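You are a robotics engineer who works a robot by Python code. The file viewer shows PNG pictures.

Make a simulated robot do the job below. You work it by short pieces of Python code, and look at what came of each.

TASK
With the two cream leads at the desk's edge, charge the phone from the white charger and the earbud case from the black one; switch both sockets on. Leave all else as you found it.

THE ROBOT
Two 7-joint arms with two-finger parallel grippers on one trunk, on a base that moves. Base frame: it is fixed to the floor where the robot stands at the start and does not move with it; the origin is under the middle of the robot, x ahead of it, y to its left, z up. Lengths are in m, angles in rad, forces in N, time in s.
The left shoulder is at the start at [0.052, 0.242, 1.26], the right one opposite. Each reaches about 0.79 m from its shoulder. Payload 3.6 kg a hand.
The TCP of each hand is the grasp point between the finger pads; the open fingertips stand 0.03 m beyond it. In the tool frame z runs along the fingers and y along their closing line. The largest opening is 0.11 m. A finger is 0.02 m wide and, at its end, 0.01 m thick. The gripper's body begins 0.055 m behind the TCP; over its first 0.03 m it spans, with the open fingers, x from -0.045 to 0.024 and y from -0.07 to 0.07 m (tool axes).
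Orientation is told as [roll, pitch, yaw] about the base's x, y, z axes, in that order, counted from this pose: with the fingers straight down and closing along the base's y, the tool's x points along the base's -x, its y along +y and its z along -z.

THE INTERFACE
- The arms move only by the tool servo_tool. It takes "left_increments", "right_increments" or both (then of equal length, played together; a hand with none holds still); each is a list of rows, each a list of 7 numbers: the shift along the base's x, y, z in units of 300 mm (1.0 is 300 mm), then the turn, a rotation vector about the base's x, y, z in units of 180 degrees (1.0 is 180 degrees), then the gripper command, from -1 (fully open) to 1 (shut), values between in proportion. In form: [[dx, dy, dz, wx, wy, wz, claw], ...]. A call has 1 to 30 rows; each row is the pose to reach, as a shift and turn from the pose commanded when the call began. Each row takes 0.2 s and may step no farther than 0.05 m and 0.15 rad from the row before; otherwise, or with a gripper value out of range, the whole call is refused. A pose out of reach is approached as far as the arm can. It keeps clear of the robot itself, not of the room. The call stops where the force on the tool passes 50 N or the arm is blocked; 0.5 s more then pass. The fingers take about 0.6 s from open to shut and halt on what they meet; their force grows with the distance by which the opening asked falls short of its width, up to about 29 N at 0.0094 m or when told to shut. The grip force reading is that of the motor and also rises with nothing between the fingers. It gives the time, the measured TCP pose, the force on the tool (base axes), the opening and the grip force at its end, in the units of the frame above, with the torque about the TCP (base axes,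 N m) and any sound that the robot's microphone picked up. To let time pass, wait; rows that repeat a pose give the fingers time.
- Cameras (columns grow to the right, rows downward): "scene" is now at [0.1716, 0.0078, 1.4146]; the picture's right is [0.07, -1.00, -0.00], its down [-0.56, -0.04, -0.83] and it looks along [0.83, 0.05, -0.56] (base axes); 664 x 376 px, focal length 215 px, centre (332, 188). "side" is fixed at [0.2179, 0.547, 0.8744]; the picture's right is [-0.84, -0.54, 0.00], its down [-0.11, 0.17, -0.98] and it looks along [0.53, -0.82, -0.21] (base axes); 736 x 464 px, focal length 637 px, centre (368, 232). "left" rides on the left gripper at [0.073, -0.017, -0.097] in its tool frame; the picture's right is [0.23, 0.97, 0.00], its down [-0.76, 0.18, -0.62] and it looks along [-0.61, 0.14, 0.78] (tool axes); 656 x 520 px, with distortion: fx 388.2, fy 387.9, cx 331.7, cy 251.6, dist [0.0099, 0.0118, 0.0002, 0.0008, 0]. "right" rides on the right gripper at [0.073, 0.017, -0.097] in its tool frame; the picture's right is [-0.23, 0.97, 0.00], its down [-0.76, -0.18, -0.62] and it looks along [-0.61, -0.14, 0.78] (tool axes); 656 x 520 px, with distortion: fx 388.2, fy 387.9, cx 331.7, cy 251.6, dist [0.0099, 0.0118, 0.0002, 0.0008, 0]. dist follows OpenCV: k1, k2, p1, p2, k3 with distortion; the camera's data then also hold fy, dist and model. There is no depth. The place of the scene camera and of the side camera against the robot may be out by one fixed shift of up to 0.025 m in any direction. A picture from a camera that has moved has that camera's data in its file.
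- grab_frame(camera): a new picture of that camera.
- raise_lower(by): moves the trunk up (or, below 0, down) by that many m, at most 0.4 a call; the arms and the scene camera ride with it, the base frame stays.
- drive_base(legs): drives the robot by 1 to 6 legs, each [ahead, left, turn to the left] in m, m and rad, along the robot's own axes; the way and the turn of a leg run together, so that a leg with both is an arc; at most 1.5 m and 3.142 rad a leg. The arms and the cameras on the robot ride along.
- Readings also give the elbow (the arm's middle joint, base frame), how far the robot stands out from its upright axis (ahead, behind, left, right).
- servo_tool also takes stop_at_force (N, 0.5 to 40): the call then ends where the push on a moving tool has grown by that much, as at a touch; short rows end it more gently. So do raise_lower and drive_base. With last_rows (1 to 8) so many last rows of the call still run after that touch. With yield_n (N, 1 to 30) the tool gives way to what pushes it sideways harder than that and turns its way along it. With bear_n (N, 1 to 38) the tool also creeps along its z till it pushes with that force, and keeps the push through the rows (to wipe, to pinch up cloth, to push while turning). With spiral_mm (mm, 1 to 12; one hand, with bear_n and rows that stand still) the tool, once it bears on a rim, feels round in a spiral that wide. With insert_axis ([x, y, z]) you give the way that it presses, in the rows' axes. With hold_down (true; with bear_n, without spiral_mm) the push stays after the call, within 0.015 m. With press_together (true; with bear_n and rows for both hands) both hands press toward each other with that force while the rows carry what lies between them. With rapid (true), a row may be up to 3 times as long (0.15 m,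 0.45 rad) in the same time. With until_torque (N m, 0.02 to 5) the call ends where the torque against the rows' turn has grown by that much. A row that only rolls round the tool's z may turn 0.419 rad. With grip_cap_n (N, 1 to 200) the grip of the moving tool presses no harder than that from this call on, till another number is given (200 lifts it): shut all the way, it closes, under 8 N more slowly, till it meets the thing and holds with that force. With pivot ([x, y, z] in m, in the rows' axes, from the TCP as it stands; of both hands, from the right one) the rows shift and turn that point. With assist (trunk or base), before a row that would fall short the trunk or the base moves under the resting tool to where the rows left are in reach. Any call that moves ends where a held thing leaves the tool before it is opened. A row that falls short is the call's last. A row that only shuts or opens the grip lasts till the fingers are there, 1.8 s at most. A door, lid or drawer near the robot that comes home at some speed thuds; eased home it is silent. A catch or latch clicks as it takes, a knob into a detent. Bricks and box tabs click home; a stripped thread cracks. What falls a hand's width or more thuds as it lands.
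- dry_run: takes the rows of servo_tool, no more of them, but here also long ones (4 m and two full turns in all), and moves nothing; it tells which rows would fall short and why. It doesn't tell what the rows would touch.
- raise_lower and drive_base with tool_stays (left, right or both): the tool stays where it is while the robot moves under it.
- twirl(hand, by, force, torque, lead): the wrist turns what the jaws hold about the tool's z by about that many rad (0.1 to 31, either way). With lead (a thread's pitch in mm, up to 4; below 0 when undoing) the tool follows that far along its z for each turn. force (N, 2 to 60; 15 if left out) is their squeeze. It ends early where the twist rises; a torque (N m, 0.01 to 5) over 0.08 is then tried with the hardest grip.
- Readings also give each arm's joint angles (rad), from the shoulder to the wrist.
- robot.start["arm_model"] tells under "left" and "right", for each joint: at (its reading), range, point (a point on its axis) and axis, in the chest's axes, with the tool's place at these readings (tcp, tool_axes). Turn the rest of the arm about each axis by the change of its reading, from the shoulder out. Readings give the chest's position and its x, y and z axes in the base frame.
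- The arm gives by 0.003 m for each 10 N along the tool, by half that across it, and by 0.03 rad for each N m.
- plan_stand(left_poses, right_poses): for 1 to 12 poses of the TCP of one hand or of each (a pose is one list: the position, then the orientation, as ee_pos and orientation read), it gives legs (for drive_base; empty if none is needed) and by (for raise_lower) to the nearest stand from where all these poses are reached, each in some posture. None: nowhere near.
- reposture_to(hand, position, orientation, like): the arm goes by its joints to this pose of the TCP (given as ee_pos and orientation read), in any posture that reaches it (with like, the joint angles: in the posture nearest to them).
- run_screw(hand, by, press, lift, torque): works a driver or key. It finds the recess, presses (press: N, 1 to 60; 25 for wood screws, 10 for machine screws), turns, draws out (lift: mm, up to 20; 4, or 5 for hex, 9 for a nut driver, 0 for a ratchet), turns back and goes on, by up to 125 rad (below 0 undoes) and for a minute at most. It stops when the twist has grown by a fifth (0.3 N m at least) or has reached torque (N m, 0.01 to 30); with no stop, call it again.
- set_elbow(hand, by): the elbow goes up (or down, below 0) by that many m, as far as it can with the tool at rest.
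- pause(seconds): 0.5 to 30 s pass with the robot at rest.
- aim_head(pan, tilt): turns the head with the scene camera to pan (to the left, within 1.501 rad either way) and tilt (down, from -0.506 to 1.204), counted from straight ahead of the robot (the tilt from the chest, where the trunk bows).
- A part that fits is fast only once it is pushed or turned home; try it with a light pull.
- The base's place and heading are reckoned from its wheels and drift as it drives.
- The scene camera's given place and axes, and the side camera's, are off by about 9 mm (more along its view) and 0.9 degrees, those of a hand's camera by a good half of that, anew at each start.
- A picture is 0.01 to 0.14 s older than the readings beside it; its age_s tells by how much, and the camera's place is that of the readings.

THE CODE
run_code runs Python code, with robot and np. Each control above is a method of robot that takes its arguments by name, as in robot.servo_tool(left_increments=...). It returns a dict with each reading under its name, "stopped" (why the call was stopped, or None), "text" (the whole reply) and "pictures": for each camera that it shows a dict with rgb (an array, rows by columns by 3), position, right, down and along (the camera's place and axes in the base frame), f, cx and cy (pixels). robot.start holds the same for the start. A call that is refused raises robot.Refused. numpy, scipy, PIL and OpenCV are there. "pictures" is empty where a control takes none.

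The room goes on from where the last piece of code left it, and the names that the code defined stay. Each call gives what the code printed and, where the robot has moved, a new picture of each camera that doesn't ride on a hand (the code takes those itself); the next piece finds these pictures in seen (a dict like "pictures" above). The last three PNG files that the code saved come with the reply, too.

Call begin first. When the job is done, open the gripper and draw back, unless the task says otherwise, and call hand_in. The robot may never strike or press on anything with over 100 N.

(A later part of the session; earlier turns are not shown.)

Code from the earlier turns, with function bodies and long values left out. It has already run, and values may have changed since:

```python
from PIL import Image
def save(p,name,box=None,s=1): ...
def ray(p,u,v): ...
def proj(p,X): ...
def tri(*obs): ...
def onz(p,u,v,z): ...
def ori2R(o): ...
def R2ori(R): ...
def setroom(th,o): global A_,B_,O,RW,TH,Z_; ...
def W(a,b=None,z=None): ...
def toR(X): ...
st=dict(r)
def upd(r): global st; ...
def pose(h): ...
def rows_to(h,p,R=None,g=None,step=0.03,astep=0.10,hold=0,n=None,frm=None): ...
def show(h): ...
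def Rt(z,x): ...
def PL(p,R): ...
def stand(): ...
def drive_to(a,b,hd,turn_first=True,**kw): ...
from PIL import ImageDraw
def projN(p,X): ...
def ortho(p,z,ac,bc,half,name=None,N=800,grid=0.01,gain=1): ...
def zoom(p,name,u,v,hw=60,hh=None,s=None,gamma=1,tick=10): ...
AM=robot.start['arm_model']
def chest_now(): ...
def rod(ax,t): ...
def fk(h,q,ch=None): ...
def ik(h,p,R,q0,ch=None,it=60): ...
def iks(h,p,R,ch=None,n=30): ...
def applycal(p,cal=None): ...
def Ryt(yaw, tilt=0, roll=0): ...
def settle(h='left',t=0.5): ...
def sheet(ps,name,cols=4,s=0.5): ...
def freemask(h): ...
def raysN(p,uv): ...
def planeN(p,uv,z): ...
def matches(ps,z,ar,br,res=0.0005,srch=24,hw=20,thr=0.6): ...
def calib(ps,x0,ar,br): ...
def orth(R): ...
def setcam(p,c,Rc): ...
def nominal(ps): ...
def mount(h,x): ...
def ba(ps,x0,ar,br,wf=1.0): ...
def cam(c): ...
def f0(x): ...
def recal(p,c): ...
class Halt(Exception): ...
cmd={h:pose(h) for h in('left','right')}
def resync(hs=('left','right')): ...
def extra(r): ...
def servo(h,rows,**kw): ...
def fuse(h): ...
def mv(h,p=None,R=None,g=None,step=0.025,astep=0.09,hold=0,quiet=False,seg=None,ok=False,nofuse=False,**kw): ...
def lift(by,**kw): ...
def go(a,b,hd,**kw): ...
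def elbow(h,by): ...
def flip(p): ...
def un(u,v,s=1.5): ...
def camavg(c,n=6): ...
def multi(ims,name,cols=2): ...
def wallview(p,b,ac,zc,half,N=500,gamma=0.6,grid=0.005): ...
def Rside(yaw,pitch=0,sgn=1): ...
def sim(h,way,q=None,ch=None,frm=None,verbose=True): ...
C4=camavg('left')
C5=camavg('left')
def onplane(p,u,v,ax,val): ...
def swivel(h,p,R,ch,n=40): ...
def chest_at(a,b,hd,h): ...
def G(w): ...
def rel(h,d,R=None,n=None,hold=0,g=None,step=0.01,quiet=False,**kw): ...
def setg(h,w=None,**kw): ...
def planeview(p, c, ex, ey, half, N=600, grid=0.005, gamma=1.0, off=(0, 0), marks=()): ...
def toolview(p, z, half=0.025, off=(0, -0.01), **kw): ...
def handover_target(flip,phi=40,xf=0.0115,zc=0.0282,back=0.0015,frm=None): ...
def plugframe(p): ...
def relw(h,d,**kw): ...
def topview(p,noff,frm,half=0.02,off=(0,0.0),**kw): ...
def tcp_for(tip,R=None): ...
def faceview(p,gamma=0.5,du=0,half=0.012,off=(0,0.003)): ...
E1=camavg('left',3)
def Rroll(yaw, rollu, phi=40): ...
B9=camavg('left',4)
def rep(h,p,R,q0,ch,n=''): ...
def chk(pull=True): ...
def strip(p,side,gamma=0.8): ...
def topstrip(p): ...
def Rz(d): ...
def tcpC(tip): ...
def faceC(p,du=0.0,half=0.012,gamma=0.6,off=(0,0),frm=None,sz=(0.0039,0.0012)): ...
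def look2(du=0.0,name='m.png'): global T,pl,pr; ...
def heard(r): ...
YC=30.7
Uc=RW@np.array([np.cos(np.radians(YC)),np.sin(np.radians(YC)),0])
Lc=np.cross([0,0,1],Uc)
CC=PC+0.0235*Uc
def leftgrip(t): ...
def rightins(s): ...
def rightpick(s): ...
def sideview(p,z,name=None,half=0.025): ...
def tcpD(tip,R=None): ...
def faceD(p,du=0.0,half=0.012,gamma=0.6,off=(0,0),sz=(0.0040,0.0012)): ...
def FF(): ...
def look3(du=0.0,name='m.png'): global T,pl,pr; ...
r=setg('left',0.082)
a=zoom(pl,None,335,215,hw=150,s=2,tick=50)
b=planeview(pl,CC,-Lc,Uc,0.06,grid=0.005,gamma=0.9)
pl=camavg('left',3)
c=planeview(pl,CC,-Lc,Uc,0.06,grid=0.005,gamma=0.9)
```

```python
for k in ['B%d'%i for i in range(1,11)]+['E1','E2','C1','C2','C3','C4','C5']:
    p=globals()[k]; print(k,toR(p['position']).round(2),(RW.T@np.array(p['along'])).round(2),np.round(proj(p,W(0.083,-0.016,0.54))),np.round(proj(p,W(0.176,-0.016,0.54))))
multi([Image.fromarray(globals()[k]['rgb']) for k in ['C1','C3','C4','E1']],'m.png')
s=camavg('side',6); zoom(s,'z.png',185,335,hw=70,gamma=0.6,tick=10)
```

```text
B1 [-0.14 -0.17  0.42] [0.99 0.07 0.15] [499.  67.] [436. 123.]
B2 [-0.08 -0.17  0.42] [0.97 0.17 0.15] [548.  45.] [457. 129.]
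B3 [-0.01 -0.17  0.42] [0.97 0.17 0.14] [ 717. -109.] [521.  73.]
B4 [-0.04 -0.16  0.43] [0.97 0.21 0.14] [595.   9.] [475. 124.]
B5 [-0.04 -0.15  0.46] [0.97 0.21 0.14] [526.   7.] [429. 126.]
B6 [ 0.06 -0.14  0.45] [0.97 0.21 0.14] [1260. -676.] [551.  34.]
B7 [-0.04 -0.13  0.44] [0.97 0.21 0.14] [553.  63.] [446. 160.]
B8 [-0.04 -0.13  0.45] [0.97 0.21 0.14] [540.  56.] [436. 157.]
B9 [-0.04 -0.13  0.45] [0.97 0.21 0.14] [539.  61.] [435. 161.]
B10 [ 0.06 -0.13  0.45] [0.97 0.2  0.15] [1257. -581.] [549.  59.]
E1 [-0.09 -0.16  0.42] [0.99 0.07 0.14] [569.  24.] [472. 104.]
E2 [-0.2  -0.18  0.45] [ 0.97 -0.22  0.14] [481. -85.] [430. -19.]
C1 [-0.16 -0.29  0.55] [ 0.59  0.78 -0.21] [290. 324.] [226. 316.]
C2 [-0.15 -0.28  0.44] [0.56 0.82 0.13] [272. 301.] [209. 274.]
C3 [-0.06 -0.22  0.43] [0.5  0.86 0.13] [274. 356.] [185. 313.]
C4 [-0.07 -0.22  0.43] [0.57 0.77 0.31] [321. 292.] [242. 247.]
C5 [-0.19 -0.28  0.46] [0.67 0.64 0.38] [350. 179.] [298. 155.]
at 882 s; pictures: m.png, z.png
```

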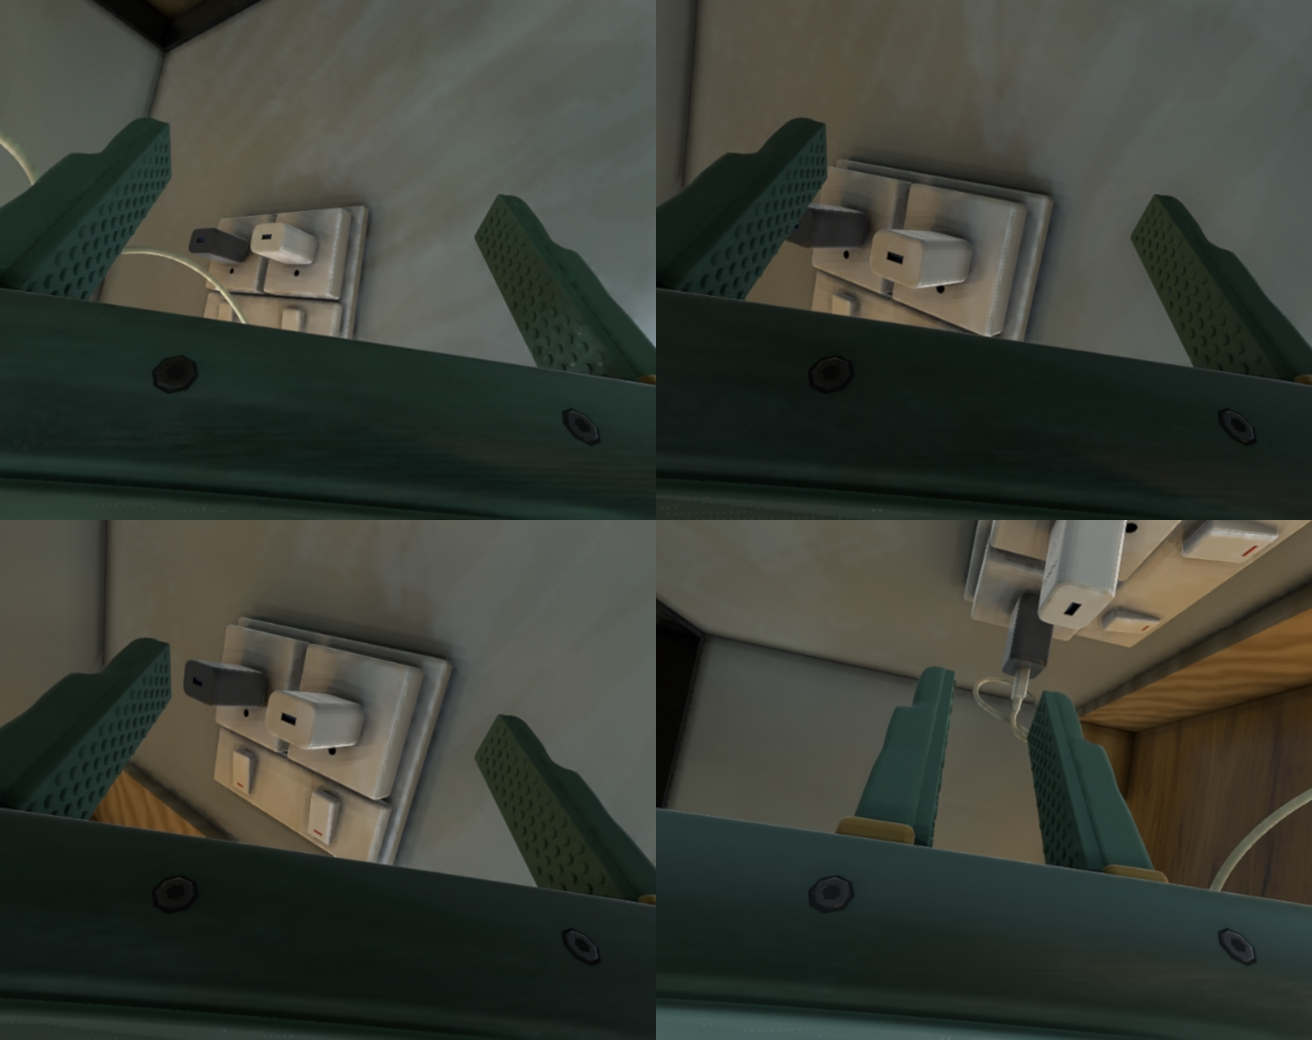

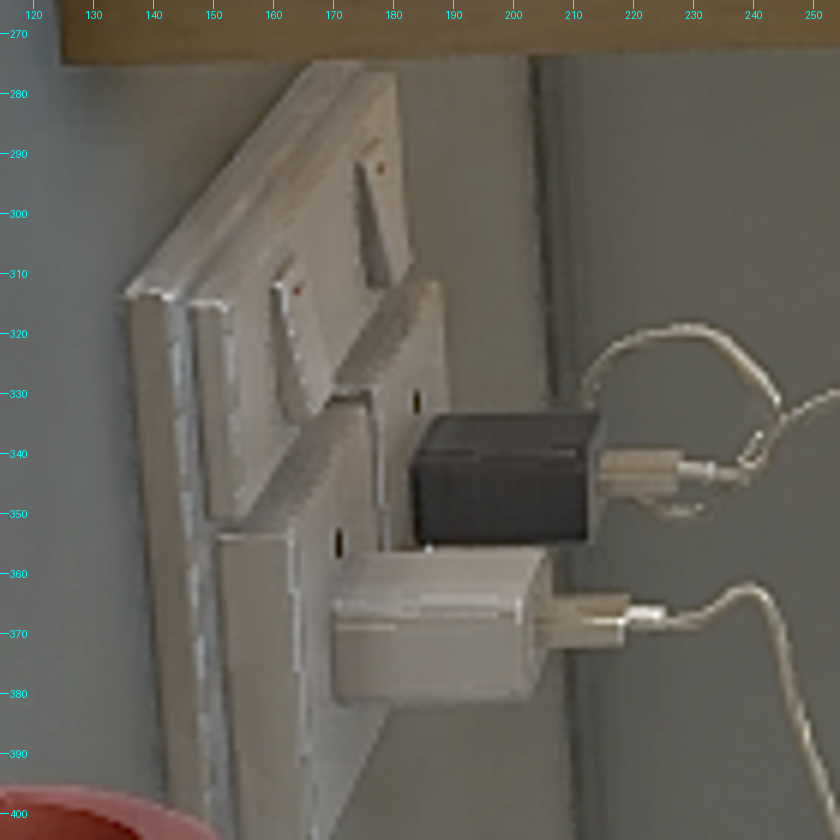

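```python
a=wallview(C4,-0.016,0.13,0.52,0.09,N=700,grid=0.01); b=wallview(C5,-0.016,0.13,0.52,0.09,N=700,grid=0.01)
c=wallview(E1,-0.016,0.13,0.52,0.09,N=700,grid=0.01); d=wallview(B9,-0.016,0.13,0.52,0.09,N=700,grid=0.01)
multi([a,b,c,d],'m.png')
```

```text
at 882 s; pictures: m.png
```

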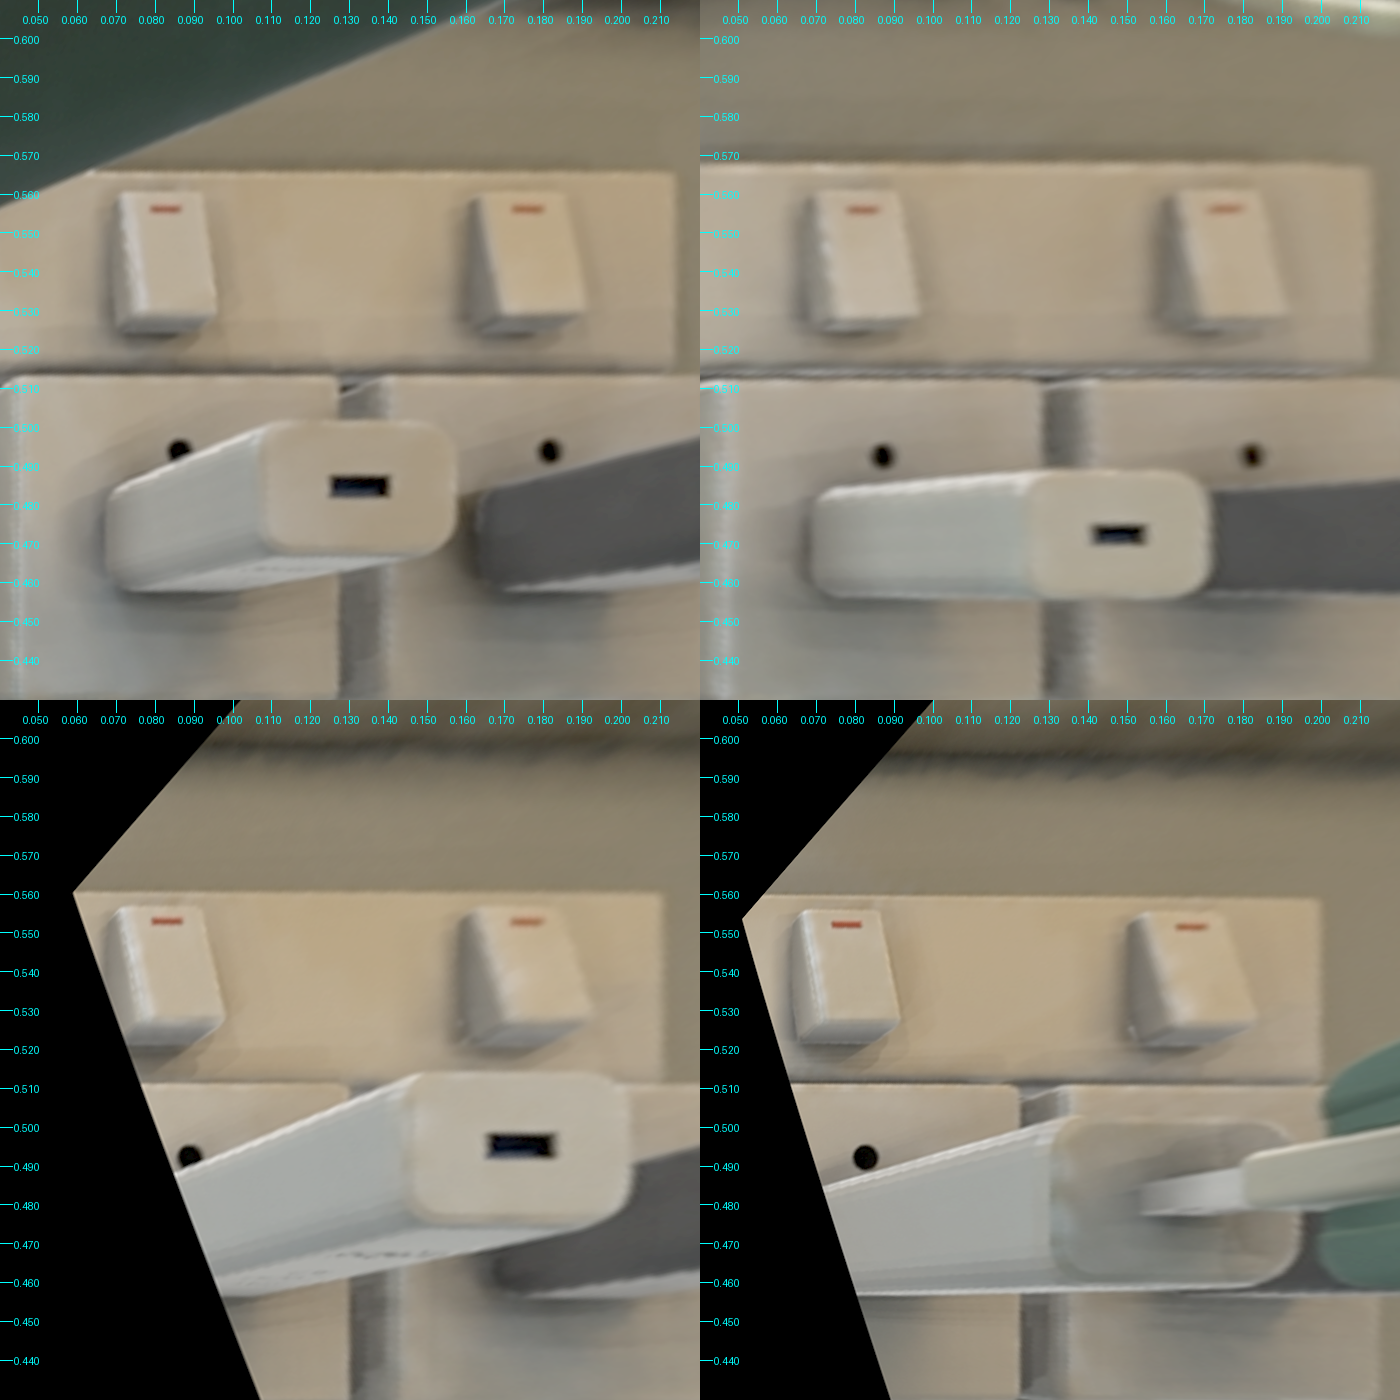

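```python
def boxpts(x,y,z,s=0.008):
    g=[np.linspace(a,b,max(2,int((b-a)/s)+1)) for a,b in (x,y,z)]
    X=np.stack(np.meshgrid(*g,indexing='ij'),-1).reshape(-1,3)
    m=np.zeros(len(X),bool)
    for i,(a,b) in enumerate((x,y,z)): m|=np.isclose(X[:,i],a)|np.isclose(X[:,i],b)
    return X[m]
def cyl(r,z0,z1): 
    return np.array([[r*np.cos(t),r*np.sin(t),z] for t in np.linspace(0,2*np.pi,20,endpoint=False) for z in np.linspace(z0,z1,6)])
HP={'fing':boxpts((-0.012,0.012),(-0.022,0.022),(-0.055,-0.005)),
    'body':boxpts((-0.045,0.024),(-0.065,0.065),(-0.11,-0.055)),
    'fl':cyl(0.04,-0.16,-0.11),'wr':cyl(0.05,-0.24,-0.16),
    'cam':np.vstack([boxpts((0.06,0.105),(-0.042,0.005),(-0.13,-0.085)),boxpts((0.04,0.08),(-0.02,0.0),(-0.165,-0.12))])}
OB={'wall':((-2,2),(0.011,1),(0,2)),'plate':((0.035,0.22),(-0.013,0.02),(0.42,0.57)),'sock':((0.04,0.22),(-0.022,0.02),(0.425,0.513)),
    'rw':((0.072,0.094),(-0.021,0),(0.525,0.561)),
    'chw':((0.062,0.10),(-0.066,0),(0.456,0.485)),'plw':((0.072,0.09),(-0.125,0),(0.464,0.482)),
    'chb':((0.158,0.196),(-0.067,0),(0.456,0.485)),'plb':((0.168,0.186),(-0.11,0),(0.464,0.478)),
    'apron':((-0.003,0.025),(-2,0.02),(0.633,0.77)),'beam':((0,0.6),(-0.012,0.02),(0.62,0.77)),'top':((0,0.7),(-2,0.02),(0.73,0.77))}
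def bd(X,B):
    lo=np.array([b[0] for b in B]);hi=np.array([b[1] for b in B]);d=np.maximum(lo-X,X-hi)
    return np.where((d<0).all(1),d.max(1),np.linalg.norm(np.maximum(d,0),axis=1)).min()
def Rroom(yaw,pit,roll):  # pit>0: fingertips up; roll 0: camera on top, +90: camera on right
    y,t,r=np.radians([yaw,pit,roll]);z=np.array([np.cos(y)*np.cos(t),np.sin(y)*np.cos(t),np.sin(t)]);rt=np.array([np.sin(y),-np.cos(y),0]);up=np.cross(rt,z)
    x=np.cos(r)*up+np.sin(r)*rt;return np.stack([x,np.cross(z,x),z],1)
TIPS=np.array([[sx*0.01,sy*0.01,0.03] for sx in(-1,1) for sy in(-1,1)])
def tcp_for(Rr,tgt):
    P=TIPS@Rr.T;w=np.exp((P[:,1]-P[:,1].max())/0.0007);c=(P*w[:,None]).sum(0)/w.sum();return np.array(tgt)-c
def clear(p,Rr,skip=()):
    return min((bd(p+X@Rr.T,B),k,o) for k,X in HP.items() for o,B in OB.items() if o not in skip)
for name,aa in [('white',0.083),('black',0.176)]:
    res=[]
    for yaw in [35,40,45,50,55,60,70]:
        for pit in [-20,-15,-10,-5,0,5]:
            for roll in range(-180,180,15):
                Rr=Rroom(yaw,pit,roll);p=tcp_for(Rr,(aa,-0.015,0.531))
                c=clear(p,Rr,skip=('rw',) if name=='white' else ())
                res.append((round(c[0],4),c[1:],yaw,pit,roll))
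    globals()['res_'+name]=res
    for yaw in [35,40,45,50,55,60,70]:
        print(name,sorted([r for r in res if r[2]==yaw],reverse=True)[:3])
```

```text
white [(np.float64(0.0166), ('fing', 'sock'), 35, -5, 75), (np.float64(0.0166), ('fing', 'sock'), 35, -5, -105), (np.float64(0.0157), ('fing', 'plate'), 35, 0, 60)]
white [(np.float64(0.0181), ('fing', 'chw'), 40, -5, 75), (np.float64(0.0167), ('body', 'apron'), 40, -10, 75), (np.float64(0.0162), ('fing', 'sock'), 40, -10, 90)]
white [(np.float64(0.0188), ('fing', 'sock'), 45, -10, 90), (np.float64(0.0179), ('fing', 'plate'), 45, -5, -165), (np.float64(0.0176), ('fing', 'sock'), 45, -5, -45)]
white [(np.float64(0.021), ('fing', 'chw'), 50, -10, 90), (np.float64(0.0207), ('fing', 'plate'), 50, -5, -165), (np.float64(0.0203), ('fing', 'plate'), 50, -10, -165)]
white [(np.float64(0.0225), ('body', 'apron'), 55, -10, 150), (np.float64(0.0218), ('body', 'plw'), 55, -5, -165), (np.float64(0.0209), ('wr', 'apron'), 55, -10, -165)]
white [(np.float64(0.0215), ('cam', 'plw'), 60, -5, -165), (np.float64(0.0211), ('wr', 'apron'), 60, -10, 165), (np.float64(0.0203), ('fing', 'sock'), 60, -10, -180)]
white [(np.float64(0.0202), ('body', 'plw'), 70, -5, 135), (np.float64(0.0159), ('cam', 'plw'), 70, -5, 150), (np.float64(0.0157), ('wr', 'apron'), 70, -10, -165)]
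black [(np.float64(0.0052), ('wr', 'apron'), 35, -10, 105), (np.float64(0.0014), ('body', 'chw'), 35, -10, 120), (np.float64(-0.0007), ('body', 'plw'), 35, -10, -120)]
black [(np.float64(0.004), ('body', 'rw'), 40, -10, 0), (np.float64(0.0034), ('body', 'plw'), 40, -10, 120), (np.float64(0.0031), ('body', 'rw'), 40, -5, 15)]
black [(np.float64(0.0114), ('body', 'sock'), 45, -5, 15), (np.float64(0.0083), ('body', 'rw'), 45, -5, 30), (np.float64(0.0083), ('body', 'plw'), 45, 0, 15)]
black [(np.float64(0.0141), ('body', 'plb'), 50, -5, 15), (np.float64(0.0129), ('wr', 'apron'), 50, -10, 165), (np.float64(0.0124), ('body', 'plb'), 50, -5, 30)]
black [(np.float64(0.0144), ('body', 'chw'), 55, -10, 165), (np.float64(0.0125), ('cam', 'plw'), 55, -10, -180), (np.float64(0.0124), ('cam', 'plw'), 55, -5, -180)]
black [(np.float64(0.0203), ('fing', 'sock'), 60, -10, -180), (np.float64(0.0187), ('fing', 'sock'), 60, -5, -180), (np.float64(0.0178), ('fl', 'plw'), 60, 0, -180)]
black [(np.float64(0.0303), ('fing', 'plate'), 70, -20, 150), (np.float64(0.0293), ('fing', 'sock'), 70, -15, 135), (np.float64(0.0291), ('fing', 'plate'), 70, -20, 165)]
at 882 s; pictures: none, as the robot has not moved
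```

```python
go(-0.48,-0.66,10.7,turn_first=False)
print(st['left_joint angles'])
RS=Rside(37,0,-1)
def pressTCP(aa,bb,R,w=0.04,zf=0.533):
    # lower finger's wall-side corner at (aa,bb,zf)
    c=np.array([0.01,0,0.03]); yl=R[:,1]; s=-1 if yl[2]>0 else 1
    c[1]=s*(w/2+0.005); return W(aa,bb,zf)-R@c
pb=pressTCP(0.176,-0.015,RS); pw=pressTCP(0.083,-0.015,RS); print(toR(pb),toR(pw))
rng=np.random.default_rng(0);RGL=AM['left']['RG']
for S in [(-0.435,-0.577,22,-0.36),(-0.42,-0.6,15,-0.36),(-0.435,-0.577,22,-0.32)]:
    ch=chest_at(*S);sol=[]
    for k in range(40):
        q,e=ik('left',pb,RS,rng.uniform(RGL[:,0],RGL[:,1]),ch)
        if e<5e-4: sol.append(q)
    print(S,len(sol))
    sol.sort(key=lambda q:fk('left',q,ch)[2][3][2])
    for q in sol[::max(1,len(sol)//7)]:
        pts=fk('left',q,ch)[2];print('  ',q.round(2),'sh',toR(pts[1]).round(2),'el',toR(pts[3]).round(2),'wr',toR(pts[5]).round(2))
```

```text
None (array([-0.4855, -0.6655]), np.float64(10.60112316031908)) [0.691, 0.328, 0.468, 0.332]
left room [ 0.0606 -0.3483  0.879 ] z [-0.1337 -0.1116 -0.9847] x [ 0.7561  0.6309 -0.1741] F [-0.3403 -0.1192 -0.2   ] w 0.02 gf 0.0 elbow [-0.17 -0.2   1.04]
right room [-0.0772 -0.5685  0.8891] z [ 0.162   0.0583 -0.9851] x [-0.925  -0.3387 -0.1721] F [-0.3993  0.3009 -0.4   ] w 0.0219 gf 0.0 elbow [-0.02 -0.85  1.1 ]
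[1.74, 0.606, -1.388, 1.354, 2.367, -2.143, -1.134]
[ 0.1581 -0.041   0.558 ] [ 0.0651 -0.041   0.558 ]
(-0.435, -0.577, 22, -0.36) 16
   [ 0.71 -0.17  0.17  1.39  1.13  0.15 -2.97] sh [-0.34 -0.28  0.89] el [-0.25 -0.29  0.59] wr [ 0.01 -0.16  0.56]
   [ 0.72 -0.23  0.24  1.38 -2.32 -0.09  0.54] sh [-0.34 -0.28  0.89] el [-0.24 -0.3   0.6 ] wr [ 0.01 -0.16  0.56]
   [ 0.73 -0.26  0.29  1.38 -2.79 -0.07  0.95] sh [-0.34 -0.28  0.89] el [-0.23 -0.31  0.6 ] wr [ 0.01 -0.16  0.56]
   [ 0.75 -0.3   0.35  1.38 -0.54  0.08 -1.43] sh [-0.34 -0.28  0.89] el [-0.23 -0.32  0.6 ] wr [ 0.01 -0.16  0.56]
   [ 0.77 -0.35  0.43  1.38 -1.07  0.12 -0.98] sh [-0.34 -0.28  0.89] el [-0.22 -0.33  0.61] wr [ 0.01 -0.16  0.56]
   [ 0.9   0.45 -0.75  1.38 -0.88 -0.97  0.49] sh [-0.34 -0.28  0.89] el [-0.27 -0.12  0.63] wr [ 0.01 -0.16  0.56]
   [ 1.25  0.62 -1.39  1.38 -0.46 -1.35  0.85] sh [-0.34 -0.28  0.89] el [-0.23 -0.06  0.69] wr [ 0.01 -0.16  0.56]
   [ 1.75  0.52 -2.23  1.38  0.11 -1.71  1.38] sh [-0.34 -0.28  0.89] el [-0.15 -0.06  0.78] wr [ 0.01 -0.16  0.56]
(-0.42, -0.6, 15, -0.36) 30
   [ 0.6  -0.    0.25  1.52  1.64  0.16  2.97] sh [-0.29 -0.32  0.89] el [-0.25 -0.3   0.58] wr [ 0.01 -0.16  0.56]
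   [ 0.6  -0.    0.25  1.52  1.64  0.15  2.97] sh [-0.29 -0.32  0.89] el [-0.25 -0.3   0.58] wr [ 0.01 -0.16  0.56]
   [ 0.64 -0.12  0.39  1.52  2.74  0.01  1.82] sh [-0.29 -0.32  0.89] el [-0.23 -0.32  0.59] wr [ 0.01 -0.16  0.56]
   [ 0.64 -0.12  0.4   1.51 -2.8   0.    1.07] sh [-0.29 -0.32  0.89] el [-0.23 -0.33  0.59] wr [ 0.01 -0.16  0.56]
   [ 0.64 -0.13  0.41  1.52  1.24 -0.02 -2.97] sh [-0.29 -0.32  0.89] el [-0.22 -0.33  0.59] wr [ 0.01 -0.16  0.56]
   [ 0.78  0.72 -0.72  1.52 -0.77 -1.07  0.64] sh [-0.29 -0.32  0.89] el [-0.26 -0.11  0.66] wr [ 0.01 -0.16  0.56]
   [ 1.73  0.78 -2.24  1.51  0.04 -1.75  1.45] sh [-0.29 -0.32  0.89] el [-0.14 -0.06  0.79] wr [ 0.01 -0.16  0.56]
   [ 1.88  0.67 -2.52  1.52  0.24 -1.84  1.66] sh [-0.29 -0.32  0.89] el [-0.1  -0.08  0.81] wr [ 0.01 -0.16  0.56]
(-0.435, -0.577, 22, -0.32) 21
   [ 0.74  0.03 -0.11  1.1  -1.88 -0.46  0.63] sh [-0.36 -0.29  0.93] el [-0.26 -0.24  0.64] wr [ 0.01 -0.16  0.56]
   [ 0.76  0.13 -0.28  1.1  -1.61 -0.58  0.59] sh [-0.36 -0.29  0.93] el [-0.26 -0.21  0.64] wr [ 0.01 -0.16  0.56]
   [ 0.85 -0.36  0.64  1.1   2.38 -0.36  1.96] sh [-0.36 -0.29  0.93] el [-0.2  -0.32  0.67] wr [ 0.01 -0.16  0.56]
   [ 0.92  0.37 -0.82  1.1  -1.04 -0.94  0.71] sh [-0.36 -0.29  0.93] el [-0.26 -0.14  0.67] wr [ 0.01 -0.16  0.56]
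   [ 1.03  0.45 -1.1   1.1   1.73  1.1  -2.91] sh [-0.36 -0.29  0.93] el [-0.25 -0.12  0.69] wr [ 0.01 -0.16  0.56]
   [ 1.26  0.5  -1.56  1.1  -0.46 -1.33  1.05] sh [-0.36 -0.29  0.93] el [-0.22 -0.1   0.73] wr [ 0.01 -0.16  0.56]
   [ 1.69  0.29 -2.52  1.1   0.29 -1.63  1.61] sh [-0.36 -0.29  0.93] el [-0.13 -0.11  0.81] wr [ 0.01 -0.16  0.56]
at 883 s; pictures: scene, side
```

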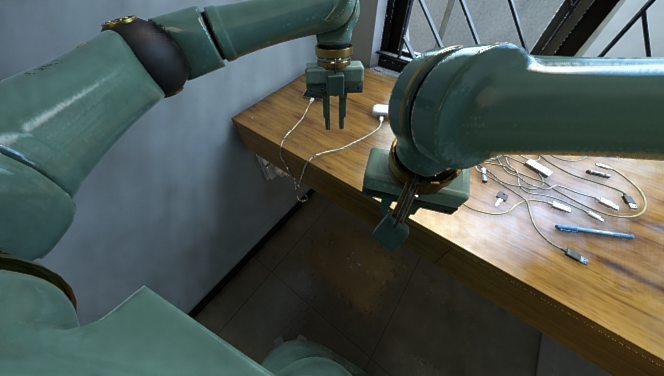

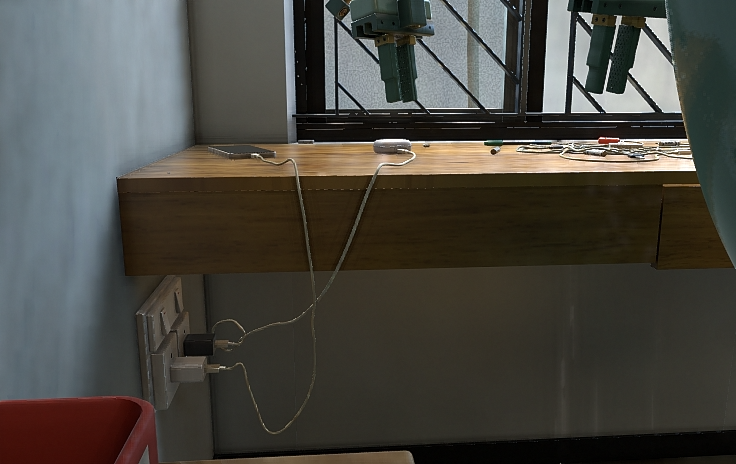

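```python
print(stand())
q=sim('left',[(W(-0.06,-0.36,0.89),Ryt(-80,5)),(W(-0.13,-0.34,0.88),Ryt(-10,5)),(W(-0.15,-0.32,0.80),Ryt(15,15)),(W(-0.16,-0.30,0.62),Ryt(15,25)),(W(-0.15,-0.26,0.52),Ryt(15,30))])
RPK=(W(-0.03,-0.68,0.93),Ryt(10,0))
q=sim('right',[RPK])
for S in [(-0.485,-0.665,10.6,-0.28),(-0.485,-0.665,10.6,-0.36),(-0.435,-0.577,22,-0.36)]:
    q=rep('right',*RPK,q,chest_at(*S))
```

```text
(array([-0.4855, -0.6655]), np.float64(10.60112316031908))
err 0.0 q [ 1.89  0.97 -1.58  2.08  2.22 -1.83  0.11] sh [-0.41 -0.4   1.06] el [-0.26 -0.13  1.07] wr [-0.06 -0.34  1.08]
err 0.0 q [ 2.04  1.17 -1.76  2.4   2.08 -1.74  1.4 ] sh [-0.41 -0.4   1.06] el [-0.32 -0.11  1.09] wr [-0.15 -0.34  1.07]
err 0.0095 q [ 1.9   1.25 -2.    2.48  1.47 -1.52  1.85] sh [-0.41 -0.4   1.06] el [-0.34 -0.1   1.06] wr [-0.19 -0.33  0.98]
err 0.0033 q [ 1.39  1.1  -2.17  2.17  0.47 -1.17  2.13] sh [-0.41 -0.4   1.06] el [-0.32 -0.12  0.98] wr [-0.24 -0.32  0.79]
err 0.0 q [ 1.16  0.96 -2.15  1.74  0.09 -0.91  2.31] sh [-0.41 -0.4   1.06] el [-0.31 -0.14  0.92] wr [-0.24 -0.28  0.68]
err 0.0 q [ 2.05  0.57 -1.61  2.07  2.36 -1.89  2.11] sh [-0.32 -0.88  1.06] el [-0.03 -0.97  1.12] wr [-0.03 -0.68  1.12]
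 right 0.0 [ 2.39  0.57 -1.52  2.08  2.68 -1.99  2.21] sh [-0.29 -0.87  0.97] el [-0.01 -0.97  1.09] wr [-0.03 -0.68  1.12]
 right 0.03 [ 2.94  0.57 -1.72  2.1   2.83 -1.78  2.02] sh [-0.25 -0.87  0.89] el [-0.04 -0.97  1.1 ] wr [-0.04 -0.68  1.1 ]
 right 0.104 [ 2.94  1.14 -1.66  2.48  2.83 -1.91  2.27] sh [-0.16 -0.73  0.89] el [ 0.04 -0.94  1.01] wr [ 0.   -0.66  1.06]
at 883 s; pictures: none, as the robot has not moved
```

```python
r=upd(robot.aim_head(pan=-1.1,tilt=0.9)); p=cam('scene'); save(p,'a.png')
print(toR(np.array(robot.start['right_ee_pos'])),robot.start['right_ee_pos'],robot.start['right_orientation'],robot.start['right_joint angles'])
r=upd(robot.aim_head(pan=0.55,tilt=0.9))
```

```text
[-0.0639 -0.5334  0.7053] [0.4206, -0.22, 0.7053] [0.001, 0.0, 0.0] [0.958, 0.562, -1.707, 1.267, -2.372, 1.105, -2.525]
at 888 s; pictures: scene, side, a.png
```

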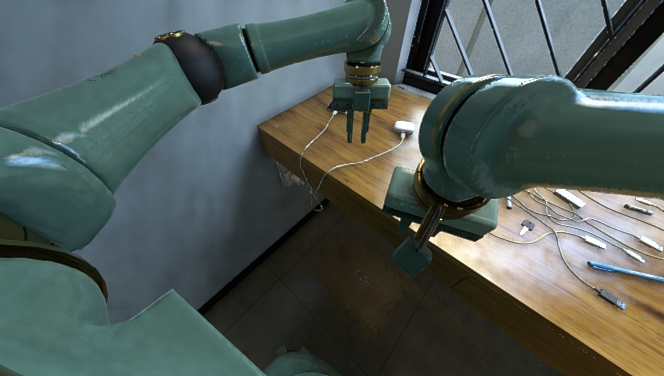

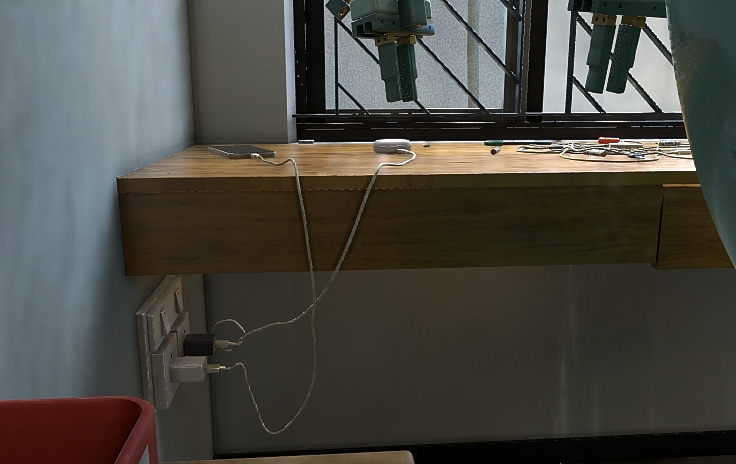

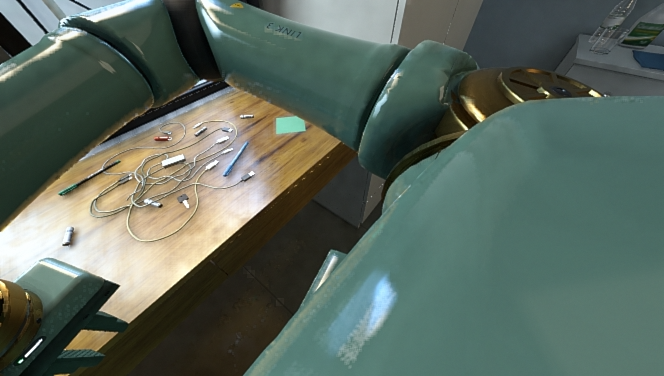

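```python
print(toR(onz(p,355,228,0.0)),toR(onz(p,315,200,0.0)),toR(onz(p,372,215,0.0)),toR(onz(p,228,88,0.76)))
way=[(W(-0.14,-0.66,0.88),Ryt(20,5)),(W(-0.2,-0.78,0.76),Ryt(20,5)),(W(-0.22,-0.88,0.66),Ryt(20,5))]
q=sim('right',way)
for S in [(-0.485,-0.665,10.6,-0.36)]:
    q=rep('right',W(-0.22,-0.88,0.50),Ryt(20,5),q,chest_at(*S))
print(robot.dry_run(right_increments=rows_to('right',*way[-1],n=8,frm=cmd['right']))['text'][:600])
```

```text
[-0.0172 -1.2964  0.    ] [ 0.3122 -1.3052  0.    ] [-0.0511 -1.4395  0.    ] [ 0.5525 -1.1276  0.76  ]
err 0.0 q [ 1.98  0.39 -1.67  2.4   2.09 -1.77  2.39] sh [-0.32 -0.88  1.06] el [-0.01 -0.92  1.1 ] wr [-0.16 -0.67  1.07]
err 0.0593 q [ 1.9   0.47 -2.32  2.48  1.38 -1.35  2.35] sh [-0.32 -0.88  1.06] el [-0.02 -0.95  1.06] wr [-0.17 -0.75  0.92]
err 0.0579 q [ 1.51  1.05 -2.54  2.48  0.63 -1.31  2.09] sh [-0.32 -0.88  1.06] el [-0.13 -1.11  0.99] wr [-0.23 -0.89  0.83]
 right 0.046 [ 1.17  1.19 -2.25  2.48  0.32 -1.43  2.08] sh [-0.25 -0.87  0.89] el [-0.13 -1.13  0.77] wr [-0.23 -0.89  0.64]
right hand would fall short: row 4, 5, 6, 7, 8 (row 4: joint 4 at its end (1 is at the shoulder); short by 0.019 m and 0.0 rad; the last pose is in reach with the trunk moved by 0.05 m; with assist the robot looks for a place from which the rows are in reach)
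at 888 s; pictures: scene, side
```

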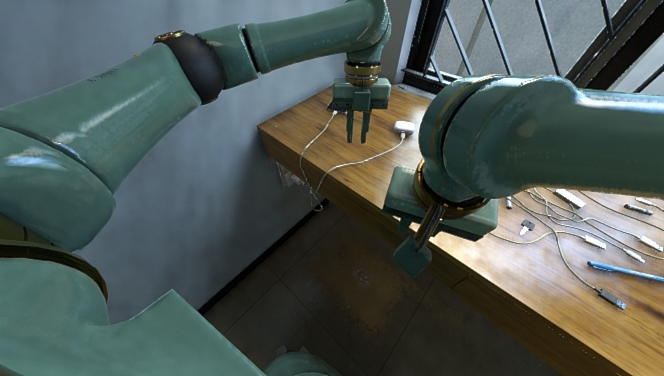

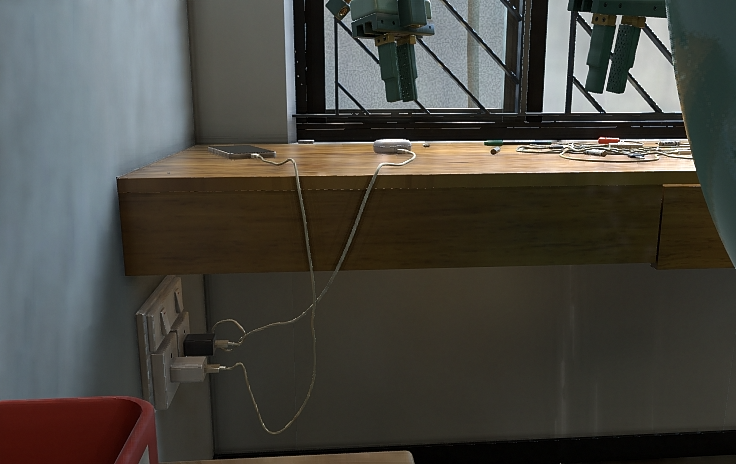

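```python
lift(0.12,tool_stays='both')
wayR=[(W(-0.15,-0.62,0.87),Ryt(20,5)),(W(-0.18,-0.72,0.76),Ryt(20,5)),(W(-0.22,-0.85,0.64),Ryt(20,5))]
q=sim('right',wayR)
print(robot.dry_run(right_increments=rows_to('right',*wayR[-1],n=8,frm=cmd['right']))['text'][:300])
wayL=[(W(-0.06,-0.36,0.89),Ryt(-80,5)),(W(-0.13,-0.34,0.87),Ryt(-10,5)),(W(-0.15,-0.32,0.78),Ryt(15,15)),(W(-0.16,-0.30,0.65),Ryt(15,25))]
q=sim('left',wayL)
```

```text
left room [ 0.0604 -0.3488  0.8787] z [-0.1337 -0.1116 -0.9847] x [ 0.7561  0.6309 -0.1741] F [ 0.1378 -0.9803 -0.5   ] w 0.02 gf 0.0 elbow [-0.19 -0.27  1.1 ]
right room [-0.0781 -0.5684  0.8884] z [ 0.1629  0.0586 -0.9849] x [-0.9248 -0.3387 -0.1731] F [-0.5613 -0.5787  0.4   ] w 0.0219 gf 0.0 elbow [-0.06 -0.86  1.14]
chest [-0.4332 -0.6538  1.1894] [-0.303, 0.46]
err 0.0 q [ 1.53  0.28 -1.84  2.08  1.67 -1.67  2.21] sh [-0.37 -0.89  1.19] el [-0.06 -0.89  1.12] wr [-0.17 -0.63  1.06]
err 0.0 q [ 1.26  0.55 -2.02  2.16  1.19 -1.53  2.13] sh [-0.37 -0.89  1.19] el [-0.1  -0.98  1.05] wr [-0.2  -0.73  0.95]
err 0.0 q [ 0.99  0.81 -2.18  1.96  0.62 -1.11  1.94] sh [-0.37 -0.89  1.19] el [-0.17 -1.06  1.02] wr [-0.24 -0.86  0.83]
every row is in reach
err 0.0 q [ 1.42  0.85 -1.52  1.81  1.88 -1.65 -0.12] sh [-0.46 -0.41  1.19] el [-0.28 -0.16  1.12] wr [-0.06 -0.34  1.08]
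err 0.0 q [ 1.39  1.04 -1.64  2.11  1.64 -1.55  1.22] sh [-0.46 -0.41  1.19] el [-0.34 -0.13  1.13] wr [-0.15 -0.34  1.06]
err 0.0 q [ 1.13  1.07 -1.69  2.09  1.07 -1.32  1.71] sh [-0.46 -0.41  1.19] el [-0.37 -0.13  1.09] wr [-0.2  -0.33  0.96]
err 0.0 q [ 0.82  0.93 -1.71  1.72  0.43 -0.95  1.85] sh [-0.46 -0.41  1.19] el [-0.38 -0.16  1.02] wr [-0.24 -0.32  0.82]
at 890 s; pictures: scene, side
```

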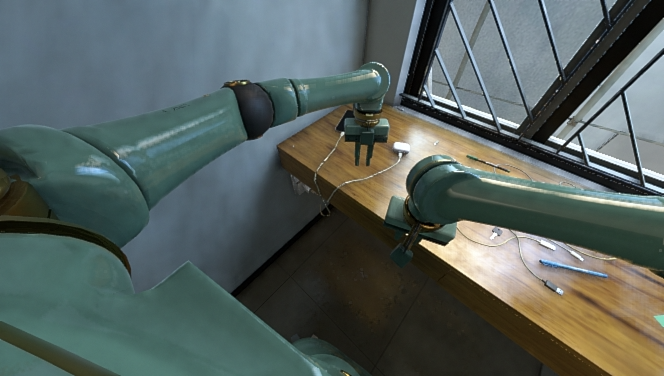

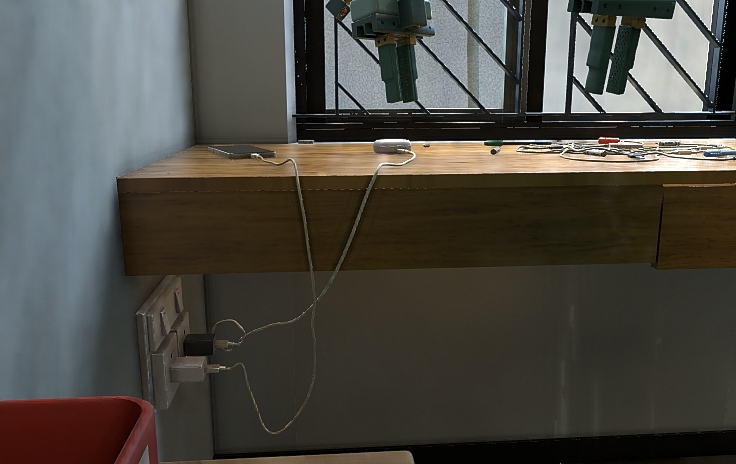

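```python
for p_,R_ in wayR: mv('right',p_,R_,stop_at_force=8) if False else mv('right',p_,R_,step=0.02)
for p_,R_ in wayL: mv('left',p_,R_,step=0.02,astep=0.1)
print(st['left_joint angles'],st['right_joint angles'])
```

```text
right room [-0.1519 -0.6204  0.8694] z [ 0.0845  0.0276 -0.996 ] x [-0.936  -0.3406 -0.0889] F [-0.4595  0.221  -0.2   ] w 0.0219 gf 0.1 elbow [-0.06 -0.89  1.13]
right room [-0.1821 -0.7205  0.7607] z [ 0.0827  0.0269 -0.9962] x [-0.9362 -0.3407 -0.0869] F [-0.0197  0.14   -0.8   ] w 0.0219 gf 0.0 elbow [-0.1  -0.98  1.06]
right room [-0.2189 -0.8501  0.6409] z [ 0.0771  0.0334 -0.9965] x [-0.9364 -0.3408 -0.0839] F [-0.2998  0.1007 -0.5   ] w 0.0219 gf 0.0 elbow [-0.17 -1.07  1.02]
left room [-0.0613 -0.3587  0.8898] z [ 0.0171 -0.0842 -0.9963] x [-0.1753  0.9808 -0.0859] F [-0.2199  0.0405 -0.5   ] w 0.02 gf 0.0 elbow [-0.29 -0.16  1.12]
left room [-0.129  -0.3398  0.8703] z [ 0.0822 -0.0172 -0.9965] x [-0.9819  0.1695 -0.0839] F [-0.3206 -0.2593  0.7   ] w 0.02 gf 0.0 elbow [-0.34 -0.13  1.12]
left room [-0.148  -0.3204  0.7807] z [ 0.2482  0.0668 -0.9664] x [-0.9342 -0.2475 -0.2571] F [0.1018 0.7998 0.2   ] w 0.02 gf 0.0 elbow [-0.37 -0.14  1.09]
left room [-0.1622 -0.3001  0.6523] z [ 0.4086  0.1066 -0.9064] x [-0.876  -0.2331 -0.4223] F [ 0.162   0.8796 -0.2   ] w 0.02 gf 0.0 elbow [-0.38 -0.16  1.02]
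[0.799, 0.941, -1.686, 1.733, 0.428, -0.955, 1.834] [0.988, 0.819, -2.176, 1.967, 0.623, -1.107, 1.936]
at 911 s; pictures: scene, side
```

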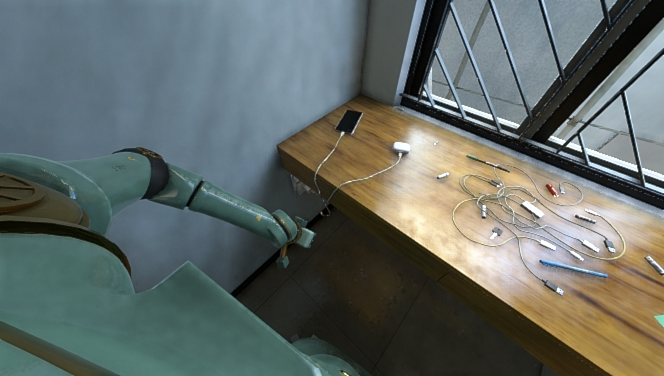

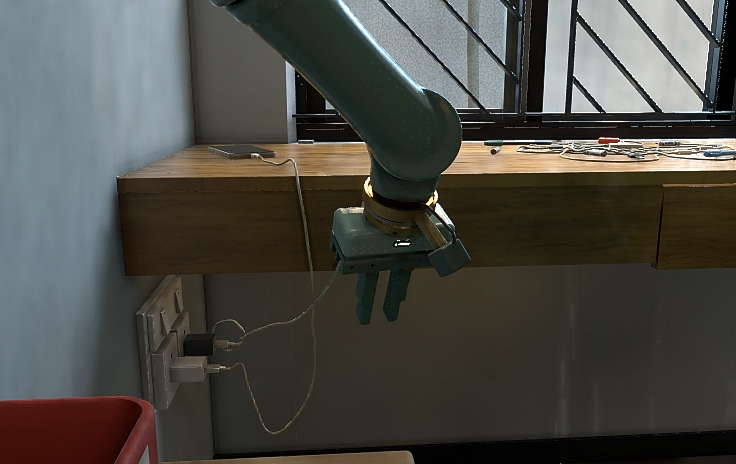

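```python
s=camavg('side',3); tp,tR=pose('left')
im=Image.fromarray((255*(s['rgb']/255.)**0.6).astype('u1')).resize((736*3,464*3),Image.BICUBIC); d=ImageDraw.Draw(im)
def boxl(x,y,z,col,sh=(0,0)):
    C=np.array([[a,b,c] for a in x for b in y for c in z]);P=[np.array(proj(s,tp+tR@c))+sh for c in C]
    for i in range(8):
        for j in range(i):
            if bin(i^j).count('1')==1: d.line([tuple((P[i]+.5)*3),tuple((P[j]+.5)*3)],fill=col)
boxl((-0.01,0.01),(0.01,0.02),(0,0.03),'yellow');boxl((-0.01,0.01),(-0.02,-0.01),(0,0.03),'yellow')
boxl((-0.045,0.024),(-0.0625,0.0625),(-0.11,-0.055),'red'); boxl((0.06,0.105),(-0.042,0.005),(-0.13,-0.085),'cyan')
pts=fk('left',np.array(st['left_joint angles']))[2]; u,v=proj(s,pts[5]); rr=0.04*637/((pts[5]-s['position'])@s['along'])
d.ellipse([(u-rr)*3,(v-rr)*3,(u+rr)*3,(v+rr)*3],outline='white')
im.crop((850,150,1550,1050)).save('z.png')
q=np.array(st['left_joint angles'])
q=rep('left',W(-0.14,-0.28,0.60),Ryt(25,50),q,chest_at(-0.485,-0.665,10.6,-0.15))
q=rep('left',W(-0.10,-0.22,0.58),Rside(37,-25,-1),q,chest_at(-0.485,-0.665,10.6,-0.15))
q=rep('left',W(-0.10,-0.20,0.558),RS,q,chest_at(-0.485,-0.665,10.6,-0.25))
```

```text
left 0.0 [ 0.58  0.93 -1.49  1.78 -0.14 -1.29  2.37] sh [-0.43 -0.41  1.11] el [-0.4  -0.17  0.91] wr [-0.27 -0.34  0.72]
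 left 0.0 [ 0.83  0.76 -1.84  1.41 -0.08 -1.54  1.32] sh [-0.43 -0.41  1.11] el [-0.34 -0.19  0.9 ] wr [-0.24 -0.32  0.66]
 left 0.0 [ 0.76  0.85 -1.69  1.52 -0.27 -2.05  1.56] sh [-0.39 -0.4   1.  ] el [-0.34 -0.17  0.79] wr [-0.25 -0.31  0.56]
at 911 s; pictures: z.png
```

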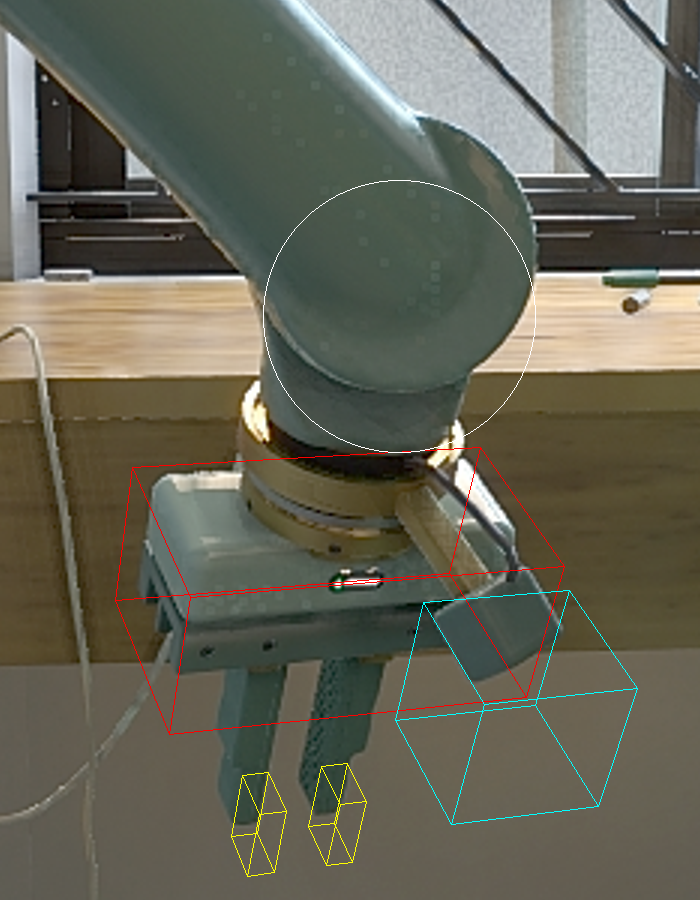

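```python
lift(-0.08,tool_stays='left')
mv('left',W(-0.14,-0.28,0.60),Ryt(25,45),step=0.02,astep=0.1)
mv('left',W(-0.11,-0.23,0.58),Rside(37,-25,-1),step=0.02,astep=0.1)
lift(-0.10,tool_stays='left')
mv('left',W(-0.11,-0.20,0.56),RS,g=G(0.04),step=0.02,astep=0.1)
print(st['left_joint angles'])
```

```text
left room [-0.1617 -0.3     0.6527] z [ 0.4086  0.1066 -0.9064] x [-0.876  -0.2331 -0.4223] F [-0.1991  0.4005  0.1   ] w 0.02 gf 0.1 elbow [-0.38 -0.12  0.98]
right room [-0.2201 -0.8512  0.5621] z [ 0.0771  0.0334 -0.9965] x [-0.9364 -0.3408 -0.0839] F [-0.3183  0.7407 -0.6   ] w 0.0219 gf 0.1 elbow [-0.27 -1.11  0.9 ]
chest [-0.4034 -0.6475  1.1098] [-0.223, 0.54]
left room [-0.138  -0.2789  0.5991] z [ 0.6397  0.2955 -0.7095] x [-0.6428 -0.3003 -0.7047] F [-0.1204 -0.1597  0.5   ] w 0.02 gf 0.0 elbow [-0.39 -0.16  0.92]
left room [-0.1106 -0.2302  0.5775] z [ 0.7293  0.5412 -0.4185] x [-0.597   0.8022 -0.003 ] F [ 0.3993 -0.3009  0.2   ] w 0.02 gf 0.1 elbow [-0.33 -0.19  0.9 ]
left room [-0.1111 -0.2284  0.5773] z [ 0.7277  0.5462 -0.4149] x [-0.6011  0.7992 -0.002 ] F [ 0.1805  0.2396 -0.5   ] w 0.02 gf 0.0 elbow [-0.33 -0.13  0.85]
right room [-0.2197 -0.8488  0.4622] z [ 0.0771  0.0334 -0.9965] x [-0.9364 -0.3408 -0.0839] F [-0.221  -0.4595  0.2   ] w 0.0219 gf 0.0 elbow [-0.34 -1.09  0.78]
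chest [-0.3596 -0.6419  1.0097] [-0.123, 0.64]
left room [-0.1102 -0.1994  0.5596] z [ 0.801   0.5986 -0.0098] x [-0.5987  0.801  -0.001 ] F [-0.081  -0.4398  0.3   ] w 0.04 gf 0.1 elbow [-0.34 -0.17  0.8 ]
[0.792, 0.874, -1.763, 1.574, -0.209, -2.119, 1.609]
at 924 s; pictures: scene, side
```

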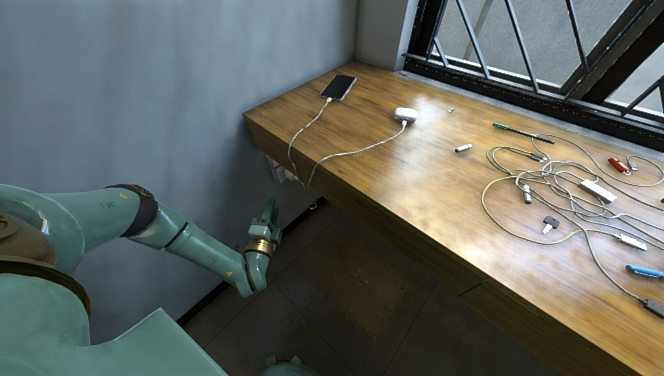

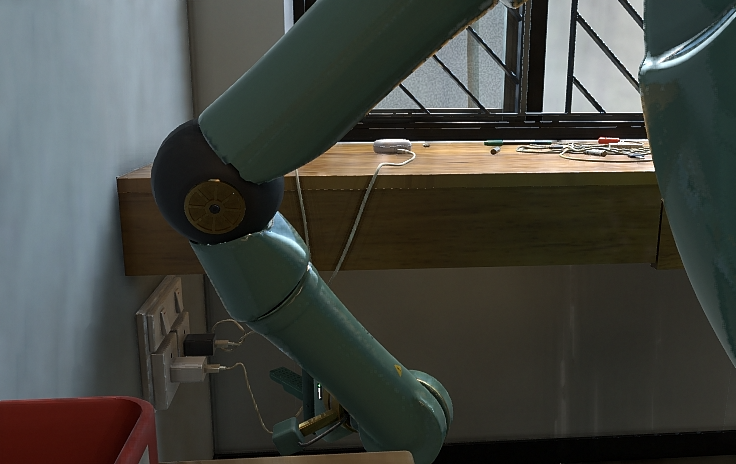

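```python
elbow('left',-0.06)
lift(-0.10,tool_stays='both')
print(st['left_joint angles'])
settle()
pl=camavg('left',4); H1=pl; save(pl,'l.png')
```

```text
left room [-0.1104 -0.1988  0.5593] z [ 0.7992  0.6011 -0.0048] x [-0.6011  0.7992  0.001 ] F [-0.4606 -0.279   0.1   ] w 0.04 gf 0.0 elbow [-0.48 -0.25  0.74]
left room [-0.11   -0.1997  0.5597] z [ 0.7992  0.6011 -0.0048] x [-0.6011  0.7992  0.001 ] F [ 0.1007  0.2998 -0.4   ] w 0.04 gf 0.0 elbow [-0.5  -0.22  0.7 ]
right room [-0.2193 -0.8487  0.4623] z [ 0.0771  0.0334 -0.9965] x [-0.9364 -0.3408 -0.0839] F [-0.1597  0.1204 -0.4   ] w 0.0219 gf 0.0 elbow [-0.32 -1.12  0.73]
chest [-0.311  -0.6321  0.9105] [-0.023, 0.74]
[-0.148, 0.733, -0.342, 2.066, -1.072, -1.314, 0.801]
at 928 s; pictures: scene, side, l.png
```

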